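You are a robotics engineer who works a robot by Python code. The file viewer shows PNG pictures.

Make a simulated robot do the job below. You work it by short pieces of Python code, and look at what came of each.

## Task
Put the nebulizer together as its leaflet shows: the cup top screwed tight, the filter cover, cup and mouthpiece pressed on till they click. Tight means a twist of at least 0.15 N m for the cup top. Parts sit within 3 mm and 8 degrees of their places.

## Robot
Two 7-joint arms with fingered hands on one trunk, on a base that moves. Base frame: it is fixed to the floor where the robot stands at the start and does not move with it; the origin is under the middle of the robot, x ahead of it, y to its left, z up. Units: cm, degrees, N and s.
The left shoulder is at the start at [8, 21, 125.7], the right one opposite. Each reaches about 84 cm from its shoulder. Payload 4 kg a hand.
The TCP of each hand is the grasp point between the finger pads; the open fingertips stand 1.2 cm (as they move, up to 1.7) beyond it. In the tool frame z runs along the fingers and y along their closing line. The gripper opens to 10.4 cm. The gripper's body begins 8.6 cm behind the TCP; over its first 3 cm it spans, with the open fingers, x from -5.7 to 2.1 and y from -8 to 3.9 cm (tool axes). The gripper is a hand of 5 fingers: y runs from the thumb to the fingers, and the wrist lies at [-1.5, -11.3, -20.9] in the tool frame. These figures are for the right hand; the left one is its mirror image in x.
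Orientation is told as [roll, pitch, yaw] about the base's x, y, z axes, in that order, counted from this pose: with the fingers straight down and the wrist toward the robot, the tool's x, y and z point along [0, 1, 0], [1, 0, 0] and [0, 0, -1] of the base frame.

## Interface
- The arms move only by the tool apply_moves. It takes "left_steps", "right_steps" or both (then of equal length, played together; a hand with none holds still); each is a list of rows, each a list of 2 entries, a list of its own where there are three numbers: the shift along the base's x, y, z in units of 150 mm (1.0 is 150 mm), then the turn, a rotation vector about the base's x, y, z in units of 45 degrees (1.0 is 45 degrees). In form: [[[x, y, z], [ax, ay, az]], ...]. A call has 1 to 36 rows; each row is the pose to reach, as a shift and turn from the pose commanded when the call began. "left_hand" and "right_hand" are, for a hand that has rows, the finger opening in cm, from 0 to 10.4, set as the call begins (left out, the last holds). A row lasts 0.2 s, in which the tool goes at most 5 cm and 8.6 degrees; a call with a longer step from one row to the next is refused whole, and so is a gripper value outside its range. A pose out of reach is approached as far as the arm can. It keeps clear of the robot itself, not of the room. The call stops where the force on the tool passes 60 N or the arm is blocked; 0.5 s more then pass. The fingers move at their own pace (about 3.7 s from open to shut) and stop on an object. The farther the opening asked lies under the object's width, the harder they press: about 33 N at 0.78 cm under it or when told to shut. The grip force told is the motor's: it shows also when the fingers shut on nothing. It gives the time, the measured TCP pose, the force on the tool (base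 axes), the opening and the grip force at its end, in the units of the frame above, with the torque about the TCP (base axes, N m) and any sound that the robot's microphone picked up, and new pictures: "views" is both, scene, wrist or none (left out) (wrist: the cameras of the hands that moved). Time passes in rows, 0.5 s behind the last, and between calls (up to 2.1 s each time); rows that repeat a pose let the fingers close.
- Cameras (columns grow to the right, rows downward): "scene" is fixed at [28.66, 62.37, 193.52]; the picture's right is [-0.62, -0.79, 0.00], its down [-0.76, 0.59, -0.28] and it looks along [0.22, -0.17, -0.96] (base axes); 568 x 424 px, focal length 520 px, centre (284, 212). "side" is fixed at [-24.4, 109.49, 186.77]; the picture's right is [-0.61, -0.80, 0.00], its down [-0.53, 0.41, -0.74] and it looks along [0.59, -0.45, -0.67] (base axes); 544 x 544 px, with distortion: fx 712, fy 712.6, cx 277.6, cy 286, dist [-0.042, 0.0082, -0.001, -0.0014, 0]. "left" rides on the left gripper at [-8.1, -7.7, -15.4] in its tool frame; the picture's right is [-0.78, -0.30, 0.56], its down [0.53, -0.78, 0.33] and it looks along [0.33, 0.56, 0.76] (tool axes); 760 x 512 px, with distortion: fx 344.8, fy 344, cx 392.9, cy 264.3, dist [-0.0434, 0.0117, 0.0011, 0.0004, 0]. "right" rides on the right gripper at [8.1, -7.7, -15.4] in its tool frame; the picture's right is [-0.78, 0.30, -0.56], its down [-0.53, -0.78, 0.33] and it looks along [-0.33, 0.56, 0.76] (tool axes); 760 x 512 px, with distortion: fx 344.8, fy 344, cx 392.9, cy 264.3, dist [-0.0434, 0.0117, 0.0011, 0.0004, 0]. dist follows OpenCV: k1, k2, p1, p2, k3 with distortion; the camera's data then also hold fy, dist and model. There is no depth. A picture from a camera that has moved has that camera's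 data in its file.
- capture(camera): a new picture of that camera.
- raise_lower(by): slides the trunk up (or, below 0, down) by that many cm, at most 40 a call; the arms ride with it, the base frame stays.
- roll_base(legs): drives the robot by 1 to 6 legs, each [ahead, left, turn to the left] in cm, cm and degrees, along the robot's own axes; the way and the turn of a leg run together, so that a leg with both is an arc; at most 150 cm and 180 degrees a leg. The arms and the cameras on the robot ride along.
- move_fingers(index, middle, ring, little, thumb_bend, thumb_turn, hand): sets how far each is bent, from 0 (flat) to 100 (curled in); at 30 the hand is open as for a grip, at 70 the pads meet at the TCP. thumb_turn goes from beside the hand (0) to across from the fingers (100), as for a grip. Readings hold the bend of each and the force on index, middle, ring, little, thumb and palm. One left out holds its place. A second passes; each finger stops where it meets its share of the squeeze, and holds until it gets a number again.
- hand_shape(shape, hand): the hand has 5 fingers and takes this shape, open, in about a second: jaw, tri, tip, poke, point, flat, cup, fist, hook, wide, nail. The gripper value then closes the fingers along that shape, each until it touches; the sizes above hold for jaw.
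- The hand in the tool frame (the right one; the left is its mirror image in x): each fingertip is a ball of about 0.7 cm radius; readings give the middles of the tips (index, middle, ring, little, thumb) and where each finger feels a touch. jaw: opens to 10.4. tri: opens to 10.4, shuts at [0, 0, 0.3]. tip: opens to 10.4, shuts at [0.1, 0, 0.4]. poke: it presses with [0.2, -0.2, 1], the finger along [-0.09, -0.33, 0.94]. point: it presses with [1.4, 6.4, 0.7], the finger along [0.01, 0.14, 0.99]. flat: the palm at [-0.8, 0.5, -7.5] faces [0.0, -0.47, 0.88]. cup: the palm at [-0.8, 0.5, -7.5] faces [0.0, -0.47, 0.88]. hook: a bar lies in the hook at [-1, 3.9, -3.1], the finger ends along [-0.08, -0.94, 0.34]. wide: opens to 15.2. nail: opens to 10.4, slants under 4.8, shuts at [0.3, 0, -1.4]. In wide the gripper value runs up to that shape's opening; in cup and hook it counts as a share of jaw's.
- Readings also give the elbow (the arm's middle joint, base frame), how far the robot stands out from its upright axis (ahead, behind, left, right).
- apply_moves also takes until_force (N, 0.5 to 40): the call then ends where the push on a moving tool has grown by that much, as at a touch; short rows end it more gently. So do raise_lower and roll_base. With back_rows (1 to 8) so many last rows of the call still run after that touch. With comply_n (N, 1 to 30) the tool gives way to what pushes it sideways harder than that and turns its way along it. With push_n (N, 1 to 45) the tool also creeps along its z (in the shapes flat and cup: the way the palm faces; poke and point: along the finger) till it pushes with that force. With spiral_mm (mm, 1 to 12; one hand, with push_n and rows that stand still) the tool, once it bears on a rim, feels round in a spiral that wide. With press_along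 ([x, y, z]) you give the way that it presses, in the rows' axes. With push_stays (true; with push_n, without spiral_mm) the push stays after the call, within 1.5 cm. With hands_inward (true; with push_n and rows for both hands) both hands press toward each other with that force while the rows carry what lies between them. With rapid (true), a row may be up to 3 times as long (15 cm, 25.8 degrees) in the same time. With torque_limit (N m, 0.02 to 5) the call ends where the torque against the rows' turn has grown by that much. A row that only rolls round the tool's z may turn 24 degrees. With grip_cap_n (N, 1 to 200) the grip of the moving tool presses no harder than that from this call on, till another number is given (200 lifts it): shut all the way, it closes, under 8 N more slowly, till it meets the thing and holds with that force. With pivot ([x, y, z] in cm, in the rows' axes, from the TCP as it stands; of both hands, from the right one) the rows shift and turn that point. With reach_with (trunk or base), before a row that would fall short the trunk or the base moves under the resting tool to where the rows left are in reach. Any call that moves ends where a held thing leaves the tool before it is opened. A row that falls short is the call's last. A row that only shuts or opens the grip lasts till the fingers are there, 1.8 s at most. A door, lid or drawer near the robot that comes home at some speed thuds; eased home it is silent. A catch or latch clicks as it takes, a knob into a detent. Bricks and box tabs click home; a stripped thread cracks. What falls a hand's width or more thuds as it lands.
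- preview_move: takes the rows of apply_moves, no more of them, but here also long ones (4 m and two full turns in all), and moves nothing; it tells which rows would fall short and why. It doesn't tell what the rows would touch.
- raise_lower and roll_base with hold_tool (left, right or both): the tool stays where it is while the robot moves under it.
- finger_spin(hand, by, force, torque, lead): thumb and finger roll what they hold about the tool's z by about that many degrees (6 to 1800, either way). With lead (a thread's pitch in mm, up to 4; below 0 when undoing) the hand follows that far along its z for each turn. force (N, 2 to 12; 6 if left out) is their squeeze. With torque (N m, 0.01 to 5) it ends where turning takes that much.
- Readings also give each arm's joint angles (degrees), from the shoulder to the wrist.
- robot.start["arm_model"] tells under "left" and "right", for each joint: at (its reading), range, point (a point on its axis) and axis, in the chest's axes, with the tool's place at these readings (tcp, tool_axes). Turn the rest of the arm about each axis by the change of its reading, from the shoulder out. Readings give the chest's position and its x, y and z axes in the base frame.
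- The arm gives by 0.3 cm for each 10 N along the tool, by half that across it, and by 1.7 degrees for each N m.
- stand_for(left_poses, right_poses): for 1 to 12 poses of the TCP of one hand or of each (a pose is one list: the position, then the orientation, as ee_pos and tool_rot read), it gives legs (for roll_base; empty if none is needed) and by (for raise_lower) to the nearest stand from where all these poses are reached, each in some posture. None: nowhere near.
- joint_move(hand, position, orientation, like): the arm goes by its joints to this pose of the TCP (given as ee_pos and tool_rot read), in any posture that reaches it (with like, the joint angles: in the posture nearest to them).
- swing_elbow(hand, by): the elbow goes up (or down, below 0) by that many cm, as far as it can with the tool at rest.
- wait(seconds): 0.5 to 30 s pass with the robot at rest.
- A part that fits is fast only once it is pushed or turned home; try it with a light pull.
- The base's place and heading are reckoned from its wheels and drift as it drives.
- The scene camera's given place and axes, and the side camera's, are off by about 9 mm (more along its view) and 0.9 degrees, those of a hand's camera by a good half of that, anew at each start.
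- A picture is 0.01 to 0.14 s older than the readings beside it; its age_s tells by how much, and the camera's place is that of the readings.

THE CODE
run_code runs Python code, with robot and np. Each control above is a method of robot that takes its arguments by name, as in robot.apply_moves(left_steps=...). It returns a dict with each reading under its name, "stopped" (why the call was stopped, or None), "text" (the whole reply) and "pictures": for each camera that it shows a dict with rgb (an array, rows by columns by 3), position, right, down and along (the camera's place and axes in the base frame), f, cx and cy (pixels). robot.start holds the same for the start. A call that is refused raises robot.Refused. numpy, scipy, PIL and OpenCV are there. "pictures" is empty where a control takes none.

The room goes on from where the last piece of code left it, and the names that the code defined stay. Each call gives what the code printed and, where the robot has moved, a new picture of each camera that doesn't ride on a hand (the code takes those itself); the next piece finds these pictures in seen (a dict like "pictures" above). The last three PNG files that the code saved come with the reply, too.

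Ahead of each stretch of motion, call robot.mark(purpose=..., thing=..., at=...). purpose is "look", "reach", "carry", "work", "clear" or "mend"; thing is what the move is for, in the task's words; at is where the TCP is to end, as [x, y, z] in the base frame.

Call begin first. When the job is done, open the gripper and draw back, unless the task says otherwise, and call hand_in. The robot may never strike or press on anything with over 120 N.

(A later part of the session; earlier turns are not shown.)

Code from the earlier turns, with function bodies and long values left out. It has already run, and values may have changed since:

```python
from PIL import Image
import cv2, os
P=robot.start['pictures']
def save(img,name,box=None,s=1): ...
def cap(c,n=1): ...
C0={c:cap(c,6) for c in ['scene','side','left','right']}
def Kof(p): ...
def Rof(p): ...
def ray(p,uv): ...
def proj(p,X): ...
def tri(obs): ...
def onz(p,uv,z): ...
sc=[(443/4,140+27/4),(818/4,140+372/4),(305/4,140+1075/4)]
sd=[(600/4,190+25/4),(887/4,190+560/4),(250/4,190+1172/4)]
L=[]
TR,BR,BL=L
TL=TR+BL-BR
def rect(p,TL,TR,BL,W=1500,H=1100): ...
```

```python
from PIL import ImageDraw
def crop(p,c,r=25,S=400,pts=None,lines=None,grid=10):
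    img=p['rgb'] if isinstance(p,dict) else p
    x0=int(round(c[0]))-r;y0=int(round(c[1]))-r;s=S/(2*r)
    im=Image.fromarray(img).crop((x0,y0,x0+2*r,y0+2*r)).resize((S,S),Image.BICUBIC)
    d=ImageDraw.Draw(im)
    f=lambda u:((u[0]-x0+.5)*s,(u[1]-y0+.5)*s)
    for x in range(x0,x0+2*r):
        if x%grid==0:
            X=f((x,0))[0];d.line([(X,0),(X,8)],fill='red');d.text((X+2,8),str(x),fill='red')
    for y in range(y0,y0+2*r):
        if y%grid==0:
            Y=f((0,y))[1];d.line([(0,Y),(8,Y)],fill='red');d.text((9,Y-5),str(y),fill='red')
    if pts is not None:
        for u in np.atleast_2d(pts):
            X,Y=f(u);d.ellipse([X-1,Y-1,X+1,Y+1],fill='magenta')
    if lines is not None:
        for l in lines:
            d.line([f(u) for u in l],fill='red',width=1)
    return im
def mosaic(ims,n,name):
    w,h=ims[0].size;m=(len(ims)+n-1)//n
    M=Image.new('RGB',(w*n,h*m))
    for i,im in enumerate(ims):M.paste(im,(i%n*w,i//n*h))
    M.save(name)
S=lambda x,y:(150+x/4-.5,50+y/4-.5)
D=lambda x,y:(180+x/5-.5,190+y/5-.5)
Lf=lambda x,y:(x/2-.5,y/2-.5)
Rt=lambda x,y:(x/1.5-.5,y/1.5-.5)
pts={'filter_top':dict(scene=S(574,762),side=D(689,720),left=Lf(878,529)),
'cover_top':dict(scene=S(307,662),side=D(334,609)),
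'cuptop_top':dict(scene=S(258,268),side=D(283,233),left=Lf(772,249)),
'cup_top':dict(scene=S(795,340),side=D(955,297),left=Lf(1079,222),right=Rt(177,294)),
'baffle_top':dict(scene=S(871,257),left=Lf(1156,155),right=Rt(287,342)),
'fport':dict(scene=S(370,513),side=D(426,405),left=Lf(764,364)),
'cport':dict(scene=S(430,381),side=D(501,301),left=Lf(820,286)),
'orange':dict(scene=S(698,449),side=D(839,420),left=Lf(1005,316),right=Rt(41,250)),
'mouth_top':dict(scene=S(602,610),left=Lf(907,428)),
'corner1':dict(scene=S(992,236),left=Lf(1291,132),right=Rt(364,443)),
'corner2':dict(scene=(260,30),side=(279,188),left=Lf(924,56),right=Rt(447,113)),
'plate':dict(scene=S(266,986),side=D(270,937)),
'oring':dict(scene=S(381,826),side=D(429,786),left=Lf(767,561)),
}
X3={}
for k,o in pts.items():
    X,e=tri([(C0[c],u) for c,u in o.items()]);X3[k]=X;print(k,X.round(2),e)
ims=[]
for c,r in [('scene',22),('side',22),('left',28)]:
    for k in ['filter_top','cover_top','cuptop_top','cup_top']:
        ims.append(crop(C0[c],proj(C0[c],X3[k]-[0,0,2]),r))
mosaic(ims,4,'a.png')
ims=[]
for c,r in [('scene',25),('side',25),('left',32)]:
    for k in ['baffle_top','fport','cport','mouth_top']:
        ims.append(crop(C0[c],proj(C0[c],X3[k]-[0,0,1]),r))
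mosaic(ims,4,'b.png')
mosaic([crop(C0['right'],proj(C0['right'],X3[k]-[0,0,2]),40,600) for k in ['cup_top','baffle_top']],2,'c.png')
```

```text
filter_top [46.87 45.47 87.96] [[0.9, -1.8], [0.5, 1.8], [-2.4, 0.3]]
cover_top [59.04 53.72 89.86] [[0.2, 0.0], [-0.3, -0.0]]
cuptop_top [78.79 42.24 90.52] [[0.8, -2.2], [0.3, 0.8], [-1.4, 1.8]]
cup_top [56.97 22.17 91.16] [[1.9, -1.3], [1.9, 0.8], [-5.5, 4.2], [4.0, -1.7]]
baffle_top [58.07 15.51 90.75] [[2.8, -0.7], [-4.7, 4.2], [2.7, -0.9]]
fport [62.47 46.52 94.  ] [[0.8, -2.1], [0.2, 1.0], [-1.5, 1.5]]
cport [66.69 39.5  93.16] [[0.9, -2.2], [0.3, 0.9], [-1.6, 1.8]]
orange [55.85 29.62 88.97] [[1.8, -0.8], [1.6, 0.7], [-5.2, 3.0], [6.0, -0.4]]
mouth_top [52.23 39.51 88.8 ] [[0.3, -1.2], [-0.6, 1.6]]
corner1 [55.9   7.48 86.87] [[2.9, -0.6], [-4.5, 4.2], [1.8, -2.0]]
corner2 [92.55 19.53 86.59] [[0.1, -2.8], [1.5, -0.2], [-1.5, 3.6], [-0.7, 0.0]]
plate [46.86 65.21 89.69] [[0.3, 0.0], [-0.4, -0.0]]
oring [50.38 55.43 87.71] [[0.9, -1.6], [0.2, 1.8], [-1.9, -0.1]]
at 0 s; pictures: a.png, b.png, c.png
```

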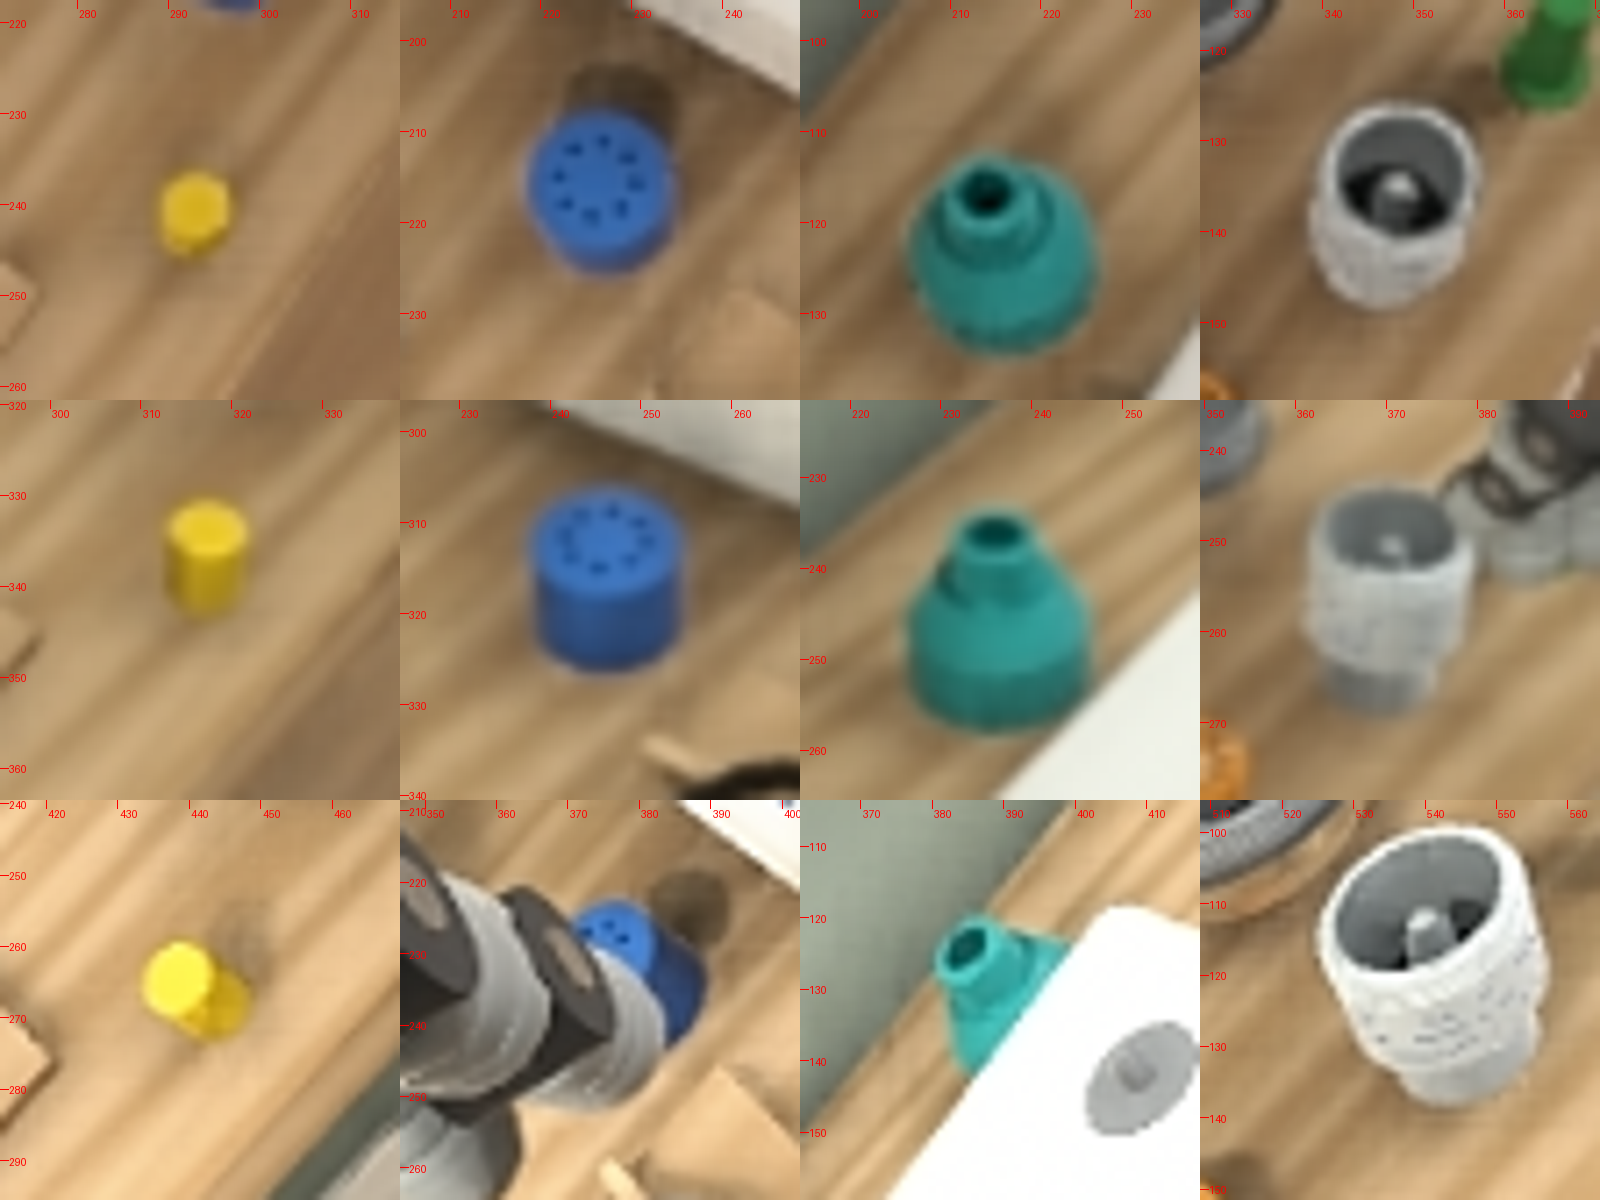

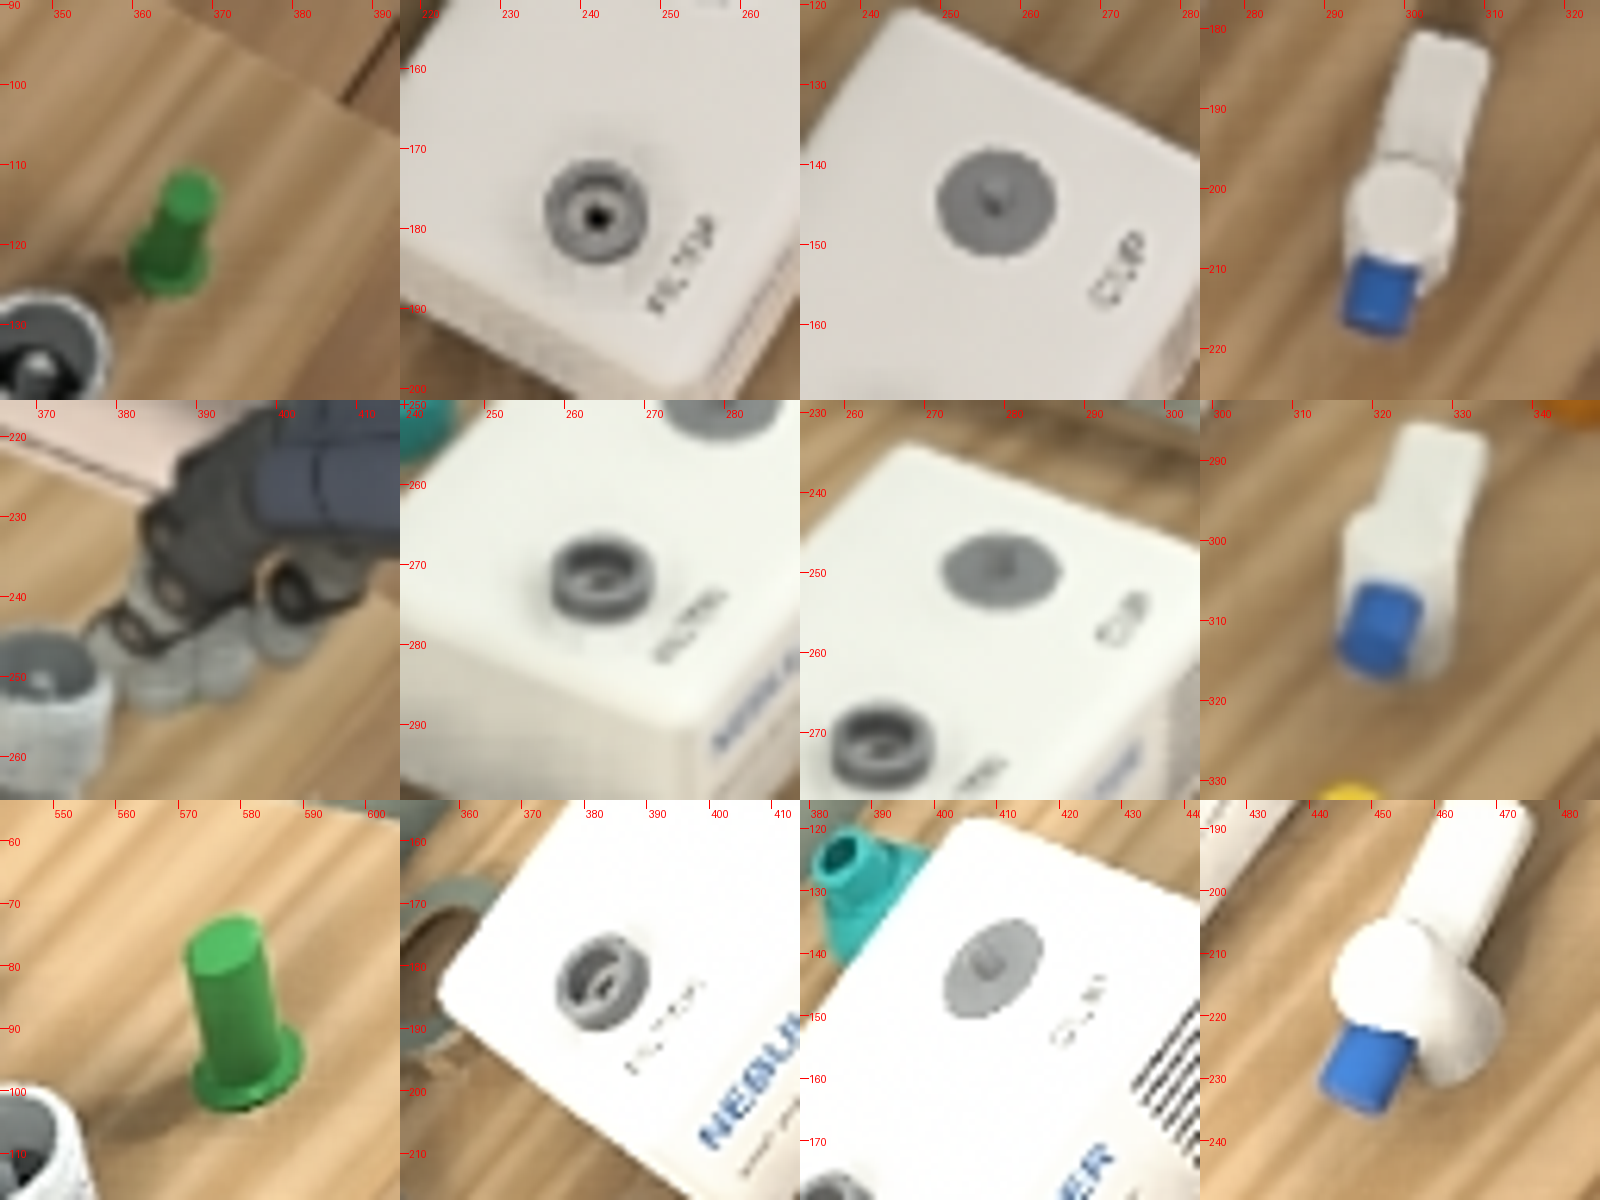

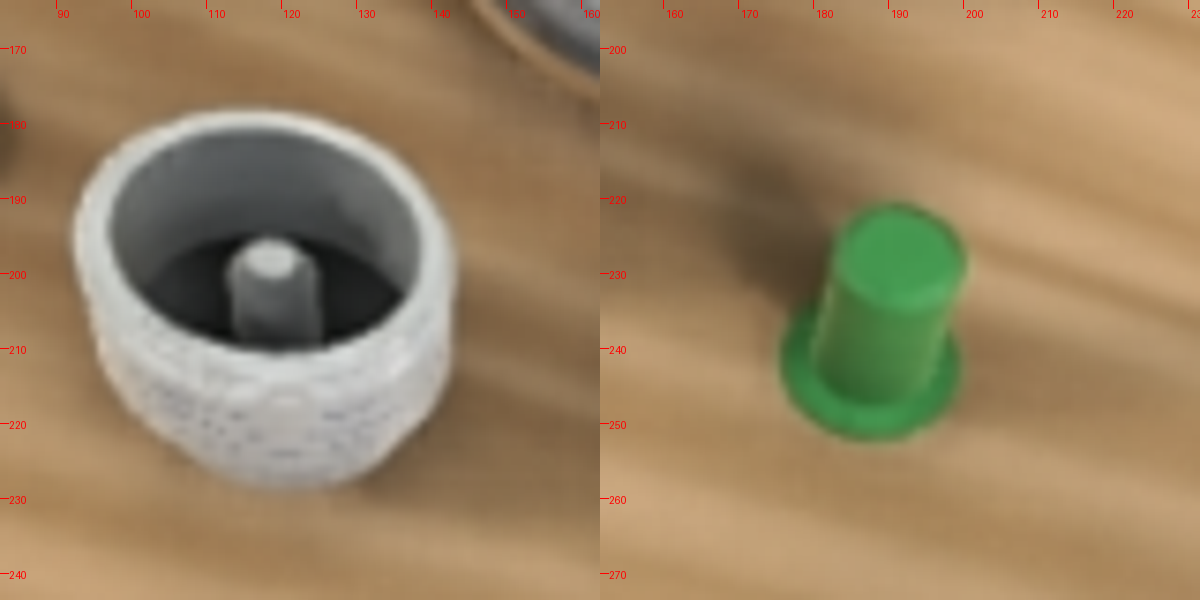

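```python
from scipy.spatial.transform import Rotation as Rot
from scipy.optimize import least_squares
R0=np.array([[0,1,0],[1,0,0],[0,0,-1.]]).T
def Rtool(rpy): return Rot.from_euler('xyz',rpy,degrees=True).as_matrix()@R0
AM=robot.start['arm_model']
def rotm(a,t):
    a=np.array(a)/np.linalg.norm(a);K=np.array([[0,-a[2],a[1]],[a[2],0,-a[0]],[-a[1],a[0],0]]);return np.eye(3)+np.sin(t)*K+(1-np.cos(t))*K@K
def fk(h,q):
    m=AM[h];R=np.eye(3);t=np.zeros(3);ps=[]
    for i in range(7):
        p=np.array(m['point'][i]);ps.append(R@p+t)
        Ri=rotm(m['axis'][i],np.radians(q[i]-m['at'][i]));t=t+R@(p-Ri@p);R=R@Ri
    return R@np.array(m['tcp'])+t,R@np.array(m['tool_axes']).T,ps
def ik(h,pos,rpy,stand,q0=None):
    x,y,hd,z=stand;Rc=rotm([0,0,1],np.radians(hd));p=Rc.T@(np.array(pos)-[x,y,z]);Rt_=Rc.T@Rtool(rpy)
    rg=np.array(AM[h]['range']);mid=rg.mean(1);hw=(rg[:,1]-rg[:,0])/2
    q0=np.clip(np.array(AM[h]['at'] if q0 is None else q0),rg[:,0]+1,rg[:,1]-1)
    def f(q):
        a,R,_=fk(h,q);return np.r_[a-p,30*Rot.from_matrix(R@Rt_.T).as_rotvec(),0.3*((q-mid)/hw)**3]
    s=least_squares(f,q0,bounds=(rg[:,0],rg[:,1]),max_nfev=60)
    return s.x,np.linalg.norm(s.fun[:6]),np.min(hw-abs(s.x-mid)),Rc@fk(h,s.x)[2][3]+[x,y,z]
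av=np.array([0.95,0.312]);lv=np.array([-0.312,0.95]);O=np.array([55.9,7.5])
tasks=[('left',[46.9,45.5,88],-10),('left',[58.6,53.3,88],-10),('left',[62.5,46.5,95],-10),('left',[52.2,39.5,89],38),('left',[66.7,39.5,108],-66),
('right',[57,22.2,90],40),('right',[58,15.5,90],40),('right',[66.7,39.5,104],40),('right',[78.8,42.2,88],100),('right',[66.7,39.5,99],130),('right',[66.7,39.5,99],-30),
('left',[78.8,42.2,88],18),('left',[66.7,39.5,99],80),('left',[66.7,39.5,99],-110)]
for a,l,z in [(-38,24,125.7),(-34,24,135)]:
    b=O+a*av+l*lv;print(b,z)
    for h,p,y in tasks:
        q,e,m,el=ik(h,p,[0,0,y],(b[0],b[1],18,z));print(h,p,y,q.round(0),round(e,2),round(m),el.round(0))
# wall
print(tri([(C0['scene'],(327,68)),(C0['right'],Rt(478,425))]))
print(onz(C0['right'],Rt(478,425),0),onz(C0['right'],Rt(378,402),0),onz(C0['left'],Lf(830,725),0),onz(C0['left'],Lf(1190,330),0))
for u in [onz(C0['right'],Rt(478,425),0),onz(C0['right'],Rt(378,402),0),onz(C0['left'],Lf(830,725),0),onz(C0['left'],Lf(1190,330),0),onz(C0['left'],Lf(1253,548),0)]:
    print((u[:2]-O)@av,(u[:2]-O)@lv)
```

```text
[12.312 18.444] 125.7
left [46.9, 45.5, 88] -10 [-31.  -2.  32. 114.  19. -79. -27.] 0.0 33 [10. 40. 96.]
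left [58.6, 53.3, 88] -10 [-107.  -40.   90.   96.   46.  -51.   -8.] 5.87 0 [ 11.  60. 103.]
left [62.5, 46.5, 95] -10 [-107.  -37.   90.  107.   38.  -55.    0.] 10.97 0 [ 11.  59. 102.]
left [52.2, 39.5, 89] 38 [-65.  12.  39. 104. -33. -86.  40.] 0.0 29 [16. 36. 96.]
left [66.7, 39.5, 108] -66 [-107.  -66.   94.  110.  100.  -54.  -53.] 21.88 0 [ 11.  68. 113.]
right [57, 22.2, 90] 40 [ 19.   6. -32. 112.   8. -80.  -7.] 0.0 35 [28. -0. 96.]
right [58, 15.5, 90] 40 [ 30.   2. -27. 115.  15. -82. -22.] 0.0 32 [25.  0. 96.]
right [66.7, 39.5, 104] 40 [-57.  67.  59.  77. -41. -79. -27.] 0.0 36 [ 32.  27. 113.]
right [78.8, 42.2, 88] 100 [-12.  74.  44.   2.  -5. -62. -85.] 4.85 0 [ 50.  16. 116.]
right [66.7, 39.5, 99] 130 [ -5.  78. -57.  22.  92. -90. -89.] 0.01 20 [ 54.  11. 119.]
right [66.7, 39.5, 99] -30 [-57.  68.  54.  49. -84. -84.  65.] 0.01 31 [ 32.  28. 113.]
left [78.8, 42.2, 88] 18 [-29.  61.  42.  31. -43. -49.  12.] 0.0 29 [ 38.  34. 110.]
left [66.7, 39.5, 99] 80 [-57.  73.  69.  54. -98. -82.  70.] 0.0 33 [ 34.  21. 116.]
left [66.7, 39.5, 99] -110 [-107.  -54.   90.  104.   95.  -72.  -97.] 26.74 0 [ 11.  65. 108.]
[16.112 19.692] 135
left [46.9, 45.5, 88] -10 [-22. -16.  19. 106.  22. -57. -29.] 0.0 41 [  7.  42. 107.]
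left [58.6, 53.3, 88] -10 [-107.  -28.   90.   86.   38.  -48.  -17.] 2.25 0 [ 15.  56. 109.]
left [62.5, 46.5, 95] -10 [-107.  -20.   90.   99.   26.  -55.   -8.] 6.17 0 [ 15.  52. 107.]
left [52.2, 39.5, 89] 38 [ 15.  -3. -48.  98. -33. -73.  56.] 0.0 42 [ 14.  42. 105.]
left [66.7, 39.5, 108] -66 [-107.  -43.   90.  108.   77.  -61.  -55.] 17.71 0 [ 15.  63. 113.]
right [57, 22.2, 90] 40 [-22. -10.   7. 106.   6. -59.  -8.] 0.0 41 [ 24.  -2. 106.]
right [58, 15.5, 90] 40 [-24. -15.  22. 108.  19. -60. -22.] 0.0 39 [ 23.  -4. 106.]
right [66.7, 39.5, 104] 40 [-43.  37.  24.  83. -12. -80.  -5.] 0.0 35 [ 37.  17. 110.]
right [78.8, 42.2, 88] 100 [-13.  65.  43.   2.  -1. -55. -91.] 4.41 0 [ 52.  17. 121.]
right [66.7, 39.5, 99] 130 [  0.  66. -63.  35.  91. -81. -87.] 0.0 33 [ 56.   8. 122.]
right [66.7, 39.5, 99] -30 [-63.  55.  53.  54. -76. -81.  72.] 0.01 34 [ 32.  26. 117.]
left [78.8, 42.2, 88] 18 [-33.  52.  48.  31. -46. -38.  15.] 0.0 29 [ 39.  35. 115.]
left [66.7, 39.5, 99] 80 [-63.  60.  71.  59. -90. -78.  76.] 0.0 37 [ 34.  23. 119.]
left [66.7, 39.5, 99] -110 [-107.  -28.   90.  100.   67.  -81. -102.] 22.46 0 [ 15.  56. 109.]
(array([100.87179676, -16.46076675,  15.96859952]), [[2.5, 8.4], [6.7, -6.1]])
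[ 1.05294964e+02 -1.87565805e+01  1.42108547e-14] [96.24757259  6.50804355  0.        ] [65.88248124 97.54066605  0.        ] [100.1291162   -5.04612265   0.        ]
38.73316276832615 -40.35498029369662
38.02070354636542 -13.530801270883892
37.57604498279455 82.42409859788515
38.103270124606034 -25.718300769195235
2.4810900201815445 3.460348910462459
at 0 s; pictures: none, as the robot has not moved
```

```python
QN={'left':[30,35,-30,80,0,-60,0],'right':[30,35,-30,80,0,-60,0]}
tasks+= [('left',[78.8,42.2,88],60),('left',[78.8,42.2,88],100),('left',[78.8,42.2,88],-72),('right',[78.8,42.2,88],60),('right',[78.8,42.2,88],18),('left',[66.7,39.5,99],-140),('left',[66.7,39.5,99],110)]
for a,l,z in [(-34,24,125.7),(-30,25,130)]:
    b=O+a*av+l*lv;print(b,z)
    for h,p,y in tasks:
        q,e,m,el=ik(h,p,[0,0,y],(b[0],b[1],18,z),QN[h]);print(h,p,y,q.round(0),round(e,2),round(m),el.round(0))
```

```text
[16.112 19.692] 125.7
left [46.9, 45.5, 88] -10 [-15. -11.  15. 121.  19. -77. -26.] 0.0 26 [10. 41. 97.]
left [58.6, 53.3, 88] -10 [ 53.  26. -59.  94.  34. -71. -17.] 0.0 44 [20. 54. 98.]
left [62.5, 46.5, 95] -10 [ 41.  45. -68.  97.  39. -74.  10.] 0.01 41 [ 26.  61. 104.]
left [52.2, 39.5, 89] 38 [-43.   4.   7. 111. -30. -91.  49.] 0.0 24 [17. 42. 96.]
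left [66.7, 39.5, 108] -66 [ 23.  77. -63.  69.  93. -82. -42.] 0.01 33 [ 38.  62. 118.]
right [57, 22.2, 90] 40 [-25.  -3.  11. 119.   5. -80.  -7.] 0.0 28 [27. -0. 96.]
right [58, 15.5, 90] 40 [-17.  -7.  20. 122.  16. -81. -21.] 0.01 25 [25. -1. 96.]
right [66.7, 39.5, 104] 40 [ 10.  66. -63.  86.  38. -84.  39.] 0.0 31 [ 57.   4. 113.]
right [78.8, 42.2, 88] 100 [-11.  73.  -1.   2.  39. -64. -84.] 1.8 0 [ 55.  16. 115.]
right [66.7, 39.5, 99] 130 [  4.  75. -68.  43.  99. -85. -78.] 0.0 30 [ 58.   7. 117.]
right [66.7, 39.5, 99] -30 [-59.  59.  40.  61. -70. -94.  64.] 0.01 21 [ 34.  26. 109.]
left [78.8, 42.2, 88] 18 [ -1.  54. -49.  48.  14. -61.  41.] 0.0 46 [ 39.  50. 107.]
left [66.7, 39.5, 99] 80 [-62.  64.  59.  65. -87. -90.  66.] 0.01 25 [ 35.  22. 112.]
left [66.7, 39.5, 99] -110 [  8.  79. -75.  36. 107. -96. -99.] 0.0 19 [ 43.  56. 119.]
left [78.8, 42.2, 88] 60 [-27.  61.   1.  24. -37. -73.  76.] 0.01 22 [ 42.  38. 110.]
left [78.8, 42.2, 88] 100 [-28.  74.  27.   2. -61. -85. 115.] 4.3 0 [ 45.  36. 116.]
left [78.8, 42.2, 88] -72 [ -7.  73. -13.   2.  52. -71. -94.] 2.46 0 [ 45.  48. 115.]
right [78.8, 42.2, 88] 60 [ -4.  59. -42.  35.  47. -52. -20.] 0.0 33 [ 54.  10. 109.]
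right [78.8, 42.2, 88] 18 [-11.  55. -39.  41.   7. -60.  42.] 0.0 39 [ 51.  13. 107.]
left [66.7, 39.5, 99] -140 [ -11.   83.  -69.    8.   93. -114. -136.] 0.05 1 [ 46.  47. 121.]
left [66.7, 39.5, 99] 110 [ -54.   79.   80.   44. -111.  -97.  101.] 0.0 18 [ 40.  23. 120.]
[19.6  21.89] 130
left [46.9, 45.5, 88] -10 [-16. -23.  11. 120.  19. -63. -24.] 0.0 27 [  7.  43. 103.]
left [58.6, 53.3, 88] -10 [ 36.   7. -32.  97.  23. -72. -32.] 0.0 43 [ 21.  46. 100.]
left [62.5, 46.5, 95] -10 [ 48.  33. -74. 102.  29. -72.   8.] 0.0 43 [ 25.  59. 105.]
left [52.2, 39.5, 89] 38 [ 44. -23. -70. 109. -46. -72.  42.] 0.0 38 [ 13.  34. 103.]
left [66.7, 39.5, 108] -66 [ 27.  71. -69.  80.  89. -77. -38.] 0.01 38 [ 39.  65. 120.]
right [57, 22.2, 90] 40 [ -3. -16.  -9. 120.   5. -68. -12.] 0.0 27 [ 24.   0. 102.]
right [58, 15.5, 90] 40 [ -2. -20.   8. 122.  19. -70. -28.] 0.01 25 [ 22.   0. 102.]
right [66.7, 39.5, 104] 40 [ 19.  70. -83.  96.  42. -76.  53.] 0.0 39 [ 62.   2. 120.]
right [78.8, 42.2, 88] 100 [-10.  65. -21.   8.  58. -64. -84.] 0.04 6 [ 57.  16. 116.]
right [66.7, 39.5, 99] 130 [ 12.  68. -73.  57.  98. -80. -74.] 0.0 35 [ 61.   5. 118.]
right [66.7, 39.5, 99] -30 [-72.  54.  56.  70. -78. -87.  63.] 0.01 28 [ 32.  28. 112.]
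left [78.8, 42.2, 88] 18 [ -5.  43. -38.  54.   2. -61.  41.] 0.0 52 [ 39.  50. 107.]
left [66.7, 39.5, 99] 80 [-68.  55.  58.  71. -81. -91.  70.] 0.02 24 [ 35.  25. 112.]
left [66.7, 39.5, 99] -110 [ 13.  72. -78.  50. 106. -89. -94.] 0.0 26 [ 44.  60. 121.]
left [78.8, 42.2, 88] 60 [-38.  53.  26.  32. -56. -70.  75.] 0.0 30 [ 42.  36. 111.]
left [78.8, 42.2, 88] 100 [-31.  69.  27.   2. -60. -84. 119.] 3.06 0 [ 47.  37. 118.]
left [78.8, 42.2, 88] -72 [ -8.  68.  -9.   2.  48. -69. -95.] 0.63 0 [ 47.  49. 117.]
right [78.8, 42.2, 88] 60 [  3.  50. -48.  46.  44. -50. -16.] 0.0 44 [ 55.   9. 110.]
right [78.8, 42.2, 88] 18 [-15.  42. -24.  51.  -6. -60.  39.] 0.0 49 [ 50.  14. 107.]
left [66.7, 39.5, 99] -140 [  -1.   78.  -84.   31.  109. -104. -124.] 0.01 11 [ 48.  55. 123.]
left [66.7, 39.5, 99] 110 [ -63.   74.   84.   52. -110.  -94.  103.] 0.0 21 [ 40.  22. 122.]
at 0 s; pictures: none, as the robot has not moved
```

```python
ST={'r':robot.start}
LOG=[]
def show(r,h=None):
    ST['r']=r
    print('t',r['time'],'stopped:',r['stopped'])
    for hh in ([h] if h else ['left','right']):
        print(hh,'pos',r[hh+'_ee_pos'],'rot',r[hh+'_tool_rot'],'F',r[hh+'_contact_force'],'T',r[hh+'_ft_torque'],'gap',r[hh+'_finger_gap'],'grip',r[hh+'_finger_force'],'ff',r[hh+'_finger forces'])
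        print('   q',r[hh+'_joint angles'],'elbow',r[hh+'_elbow'],'tips',r[hh+'_fingertips'])
    ex={k:v for k,v in r.items() if k not in robot.start}
    if ex: print(ex)
def snap(c,tag,n=3):
    ims=[]
    for i in range(n):
        r=robot.capture(camera=c); p=r['pictures'][c]; ims.append(p['rgb'].astype(float))
    p=dict(p); p['rgb']=np.clip(np.mean(ims,0)+.5,0,255).astype(np.uint8)
    p['cam']=c;p['tag']=tag
    rr=r if c+'_ee_pos' in r else ST['r']
    if c in('left','right'):
        p['tcp']=np.array(rr[c+'_ee_pos']);p['rot']=np.array(rr[c+'_tool_rot']);p['tips']=np.array(rr[c+'_fingertips'])
    V[tag]=p
    return p
V={}
robot.mark(purpose='reach',thing='nebulizer parts on the table',at=[31.1,68,116.5])
r=robot.roll_base(legs=[[21,17.2,18]]);show(r);print(r['text'])
for c in ['left','right','scene','side']: snap(c,c[0].upper()+'1' if c in('left','right') else c+'1')
save(V['L1']['rgb'],'a.png',None,2);save(V['R1']['rgb'],'b.png',None,2)
```

```text
t 2.5 stopped: None
left pos [31.44, 67.91, 116.55] rot [-0.2, 0.2, 17.9] F [0.1, 0.2, 1.0] T [0.03, -0.02, -0.03] gap 10.37 grip 0.1 ff [0.1, 0.1, 0.1, 0.1, 0.0, 0.1]
   q [-75.4, -66.5, 145.1, 121.6, 90.9, -111.4, 4.6] elbow [3.98, 64.61, 112.34] tips [[-0.64, 5.74, 0.28], [1.13, 5.88, 0.36], [2.75, 6.0, -0.02], [4.35, 5.76, -1.88], [0.04, -5.83, 0.25]]
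right pos [64.84, 36.66, 112.55] rot [-0.1, 0.1, 18.0] F [0.6, 0.2, 0.5] T [-0.01, 0.0, -0.02] gap 10.33 grip 0.0 ff [0.0, 0.0, 0.1, 0.0, 0.0, 0.1]
   q [-39.1, 54.3, 6.2, 96.5, -27.6, -115.2, 14.1] elbow [44.79, 22.46, 106.38] tips [[0.63, 5.8, 0.32], [-1.15, 5.88, 0.47], [-2.78, 5.86, -0.08], [-4.34, 5.72, -1.95], [0.02, -5.9, 0.18]]
time: 2.5
left_ee_pos: [31.44, 67.91, 116.55]
left_tool_rot: [-0.2, 0.2, 17.9]
left_contact_force: [0.1, 0.2, 1.0]
left_ft_torque: [0.03, -0.02, -0.03]
left_finger_gap: 10.37
left_finger_force: 0.1
left_shape: jaw
left_bend: [30.0, 30.0, 30.0, 30.0, 30.0, 97.0]
left_finger forces: [0.1, 0.1, 0.1, 0.1, 0.0, 0.1]
left_fingertips: [[-0.64, 5.74, 0.28], [1.13, 5.88, 0.36], [2.75, 6.0, -0.02], [4.35, 5.76, -1.88], [0.04, -5.83, 0.25]]
left_joint angles: [-75.4, -66.5, 145.1, 121.6, 90.9, -111.4, 4.6]
left_elbow: [3.98, 64.61, 112.34]
right_ee_pos: [64.84, 36.66, 112.55]
right_tool_rot: [-0.1, 0.1, 18.0]
right_contact_force: [0.6, 0.2, 0.5]
right_ft_torque: [-0.01, 0.0, -0.02]
right_finger_gap: 10.33
right_finger_force: 0.0
right_shape: jaw
right_bend: [30.0, 30.0, 30.0, 30.0, 30.0, 97.0]
right_finger forces: [0.0, 0.0, 0.1, 0.0, 0.0, 0.1]
right_fingertips: [[0.63, 5.8, 0.32], [-1.15, 5.88, 0.47], [-2.78, 5.86, -0.08], [-4.34, 5.72, -1.95], [0.02, -5.9, 0.18]]
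right_joint angles: [-39.1, 54.3, 6.2, 96.5, -27.6, -115.2, 14.1]
right_elbow: [44.79, 22.46, 106.38]
trunk travel left (down, up): [-63.2, 20.8]
robot x, y, heading: [18.11, 20.26, 18.1]
stands out: [57.0, 27.0, 52.9, 29.8]
chest position: [18.37, 20.76, 125.68]
chest axes: [[0.9512, 0.3085, -0.0018], [-0.3085, 0.9512, -0.0019], [0.0011, 0.0024, 1.0]]
at 3 s; pictures: scene, side, a.png, b.png
```

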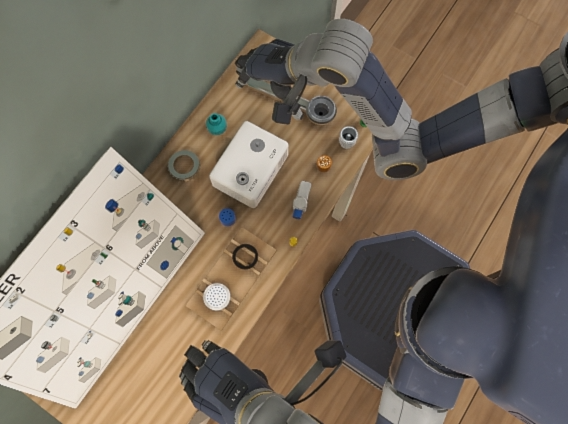

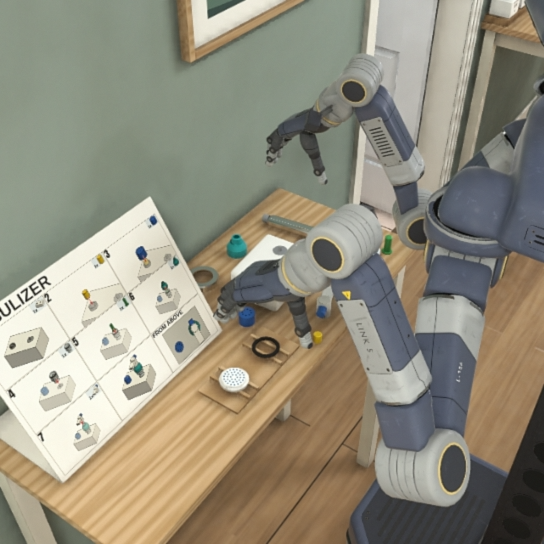

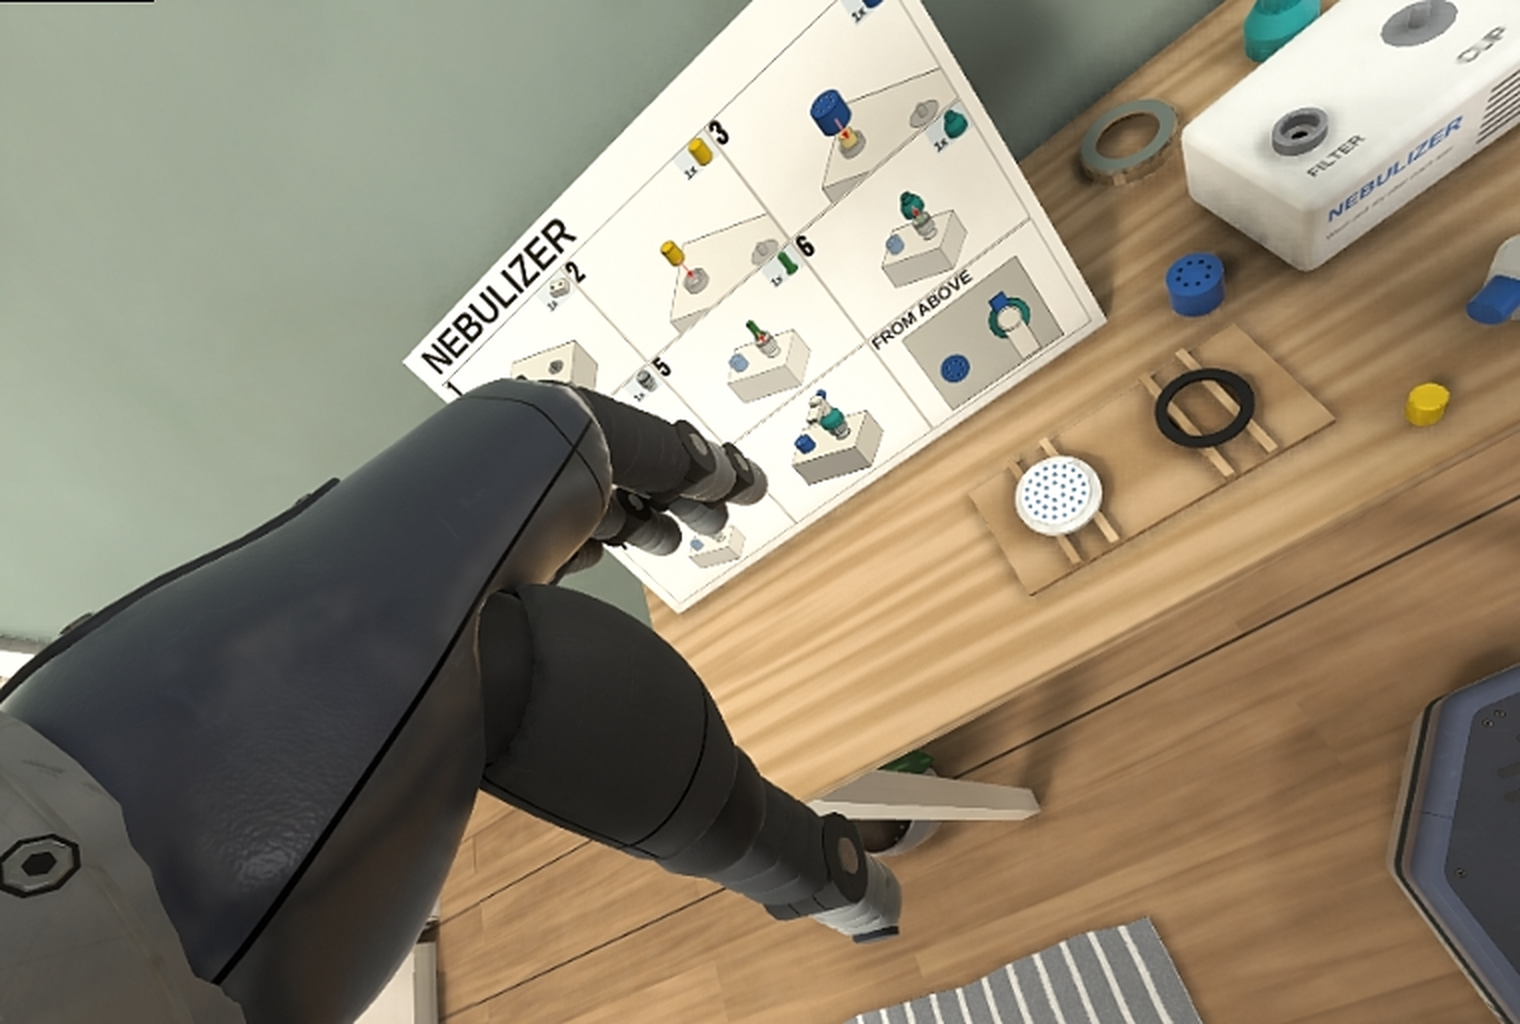

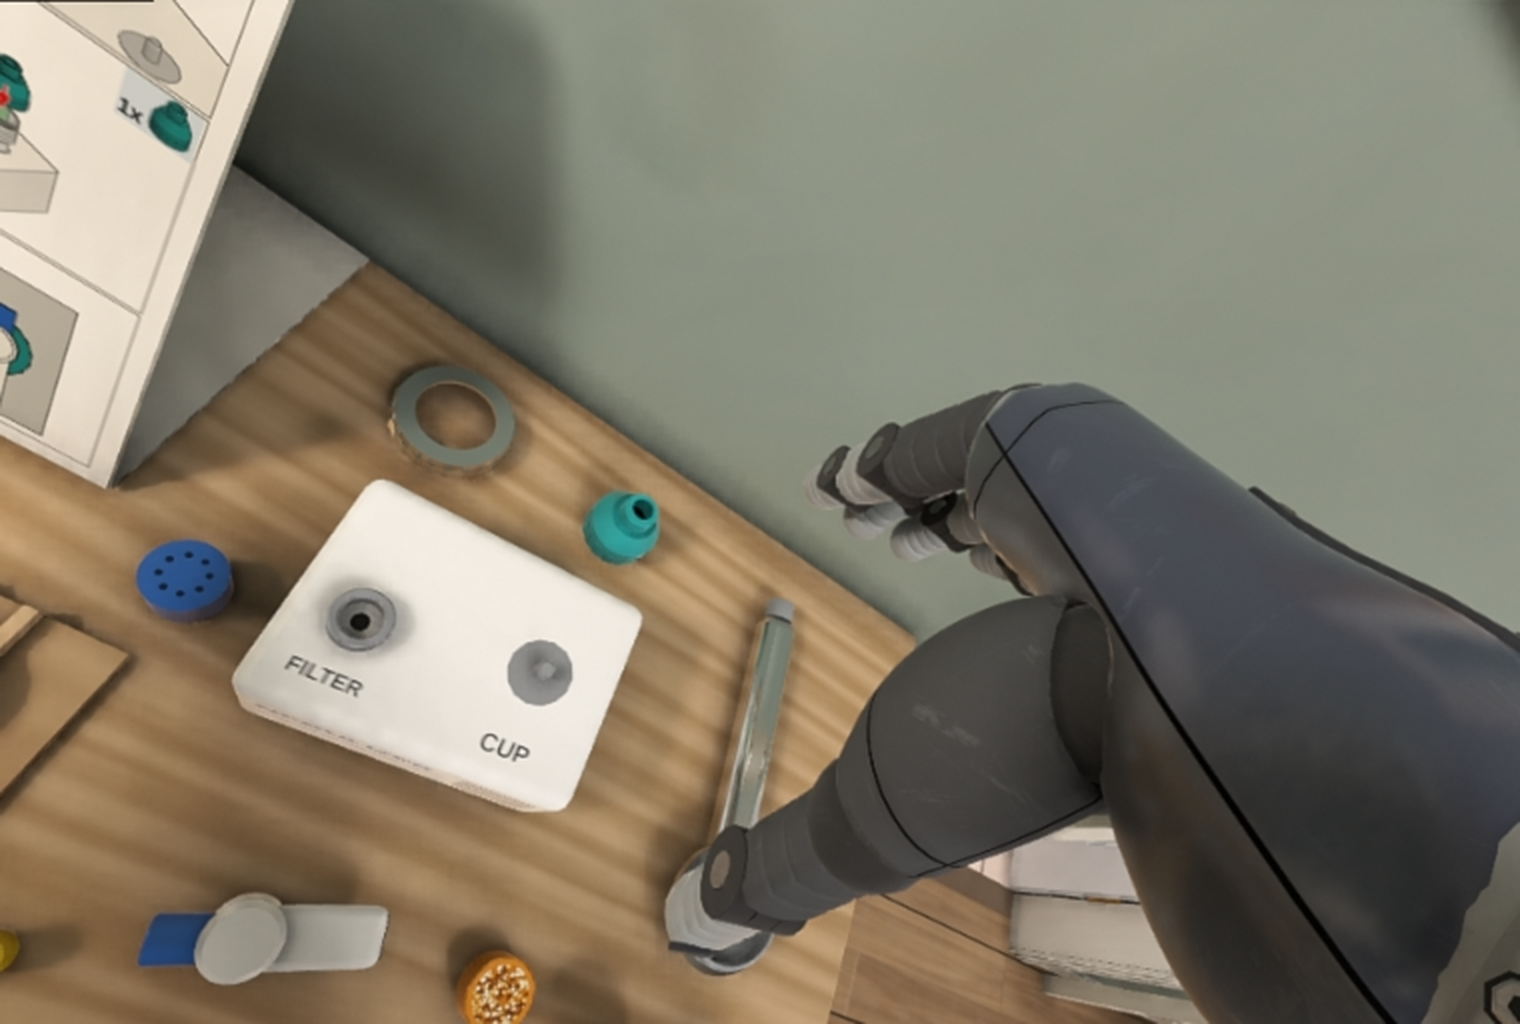

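```python
def ball(p,X,r):
    o=np.array(p['position']);v=X-o;v/=np.linalg.norm(v);a=np.cross(v,[0,0,1.]);a/=np.linalg.norm(a);b=np.cross(v,a)
    t=np.linspace(0,2*np.pi,40);return proj(p,X+r*(np.outer(np.cos(t),a)+np.outer(np.sin(t),b)))
ims=[]
for k in ['L1','R1']:
    p=V[k];Rr=Rtool(p['rot']);T=p['tcp']+p['tips']@Rr.T
    print(Rr.T@(p['position']-p['tcp']),(Rof(p)@Rr).round(4))
    ls=[ball(p,t,0.7) for t in T]
    for i in [1,4]: ims.append(crop(p,proj(p,T[i]),50,600,pts=proj(p,T),lines=ls))
mosaic(ims,2,'a.png')
for c,k in [('left','L0'),('right','R0')]:
    p=dict(C0[c]);p.update(cam=c,tag=k,tcp=np.array(robot.start[c+'_ee_pos']),rot=np.array(robot.start[c+'_tool_rot']),pre=True);V[k]=p
    Rr=Rtool(p['rot']);print(Rr.T@(p['position']-p['tcp']),(Rof(p)@Rr).round(4))
for c in ['scene','side']:
    p=dict(C0[c]);p.update(cam=c,tag=c+'0');V[c+'0']=p
mosaic([crop(V['R1'],(181,309),30,500),crop(V['R1'],(270,336),30,500),crop(V['R1'],(92,289),30,500),crop(V['L1'],(650,66),30,500),crop(V['L1'],(708,20),30,500),crop(V['L1'],(713,202),30,500)],3,'b.png')
save(rect(V['L1'],TL-[0,0,1],TR-[0,0,1],BL-[0,0,1]),'c.png')
```

```text
[ -8.26579111  -7.78183895 -15.33417033] [[-0.7769 -0.2948  0.5564]
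 [ 0.534  -0.7768  0.334 ]
 [ 0.3337  0.5565  0.7608]]
[  8.07990138  -7.7286913  -15.40065987] [[-0.7751  0.2957 -0.5582]
 [-0.535  -0.7773  0.3312]
 [-0.3358  0.5552  0.7608]]
[ -8.31703407  -7.67705839 -15.48213224] [[-0.7766 -0.2955  0.5564]
 [ 0.5337 -0.7777  0.332 ]
 [ 0.3346  0.5548  0.7617]]
[  8.14299371  -7.83700579 -15.48058118] [[-0.7759  0.2949 -0.5576]
 [-0.5344 -0.7769  0.3328]
 [-0.335   0.5562  0.7605]]
at 3 s; pictures: a.png, b.png, c.png
```

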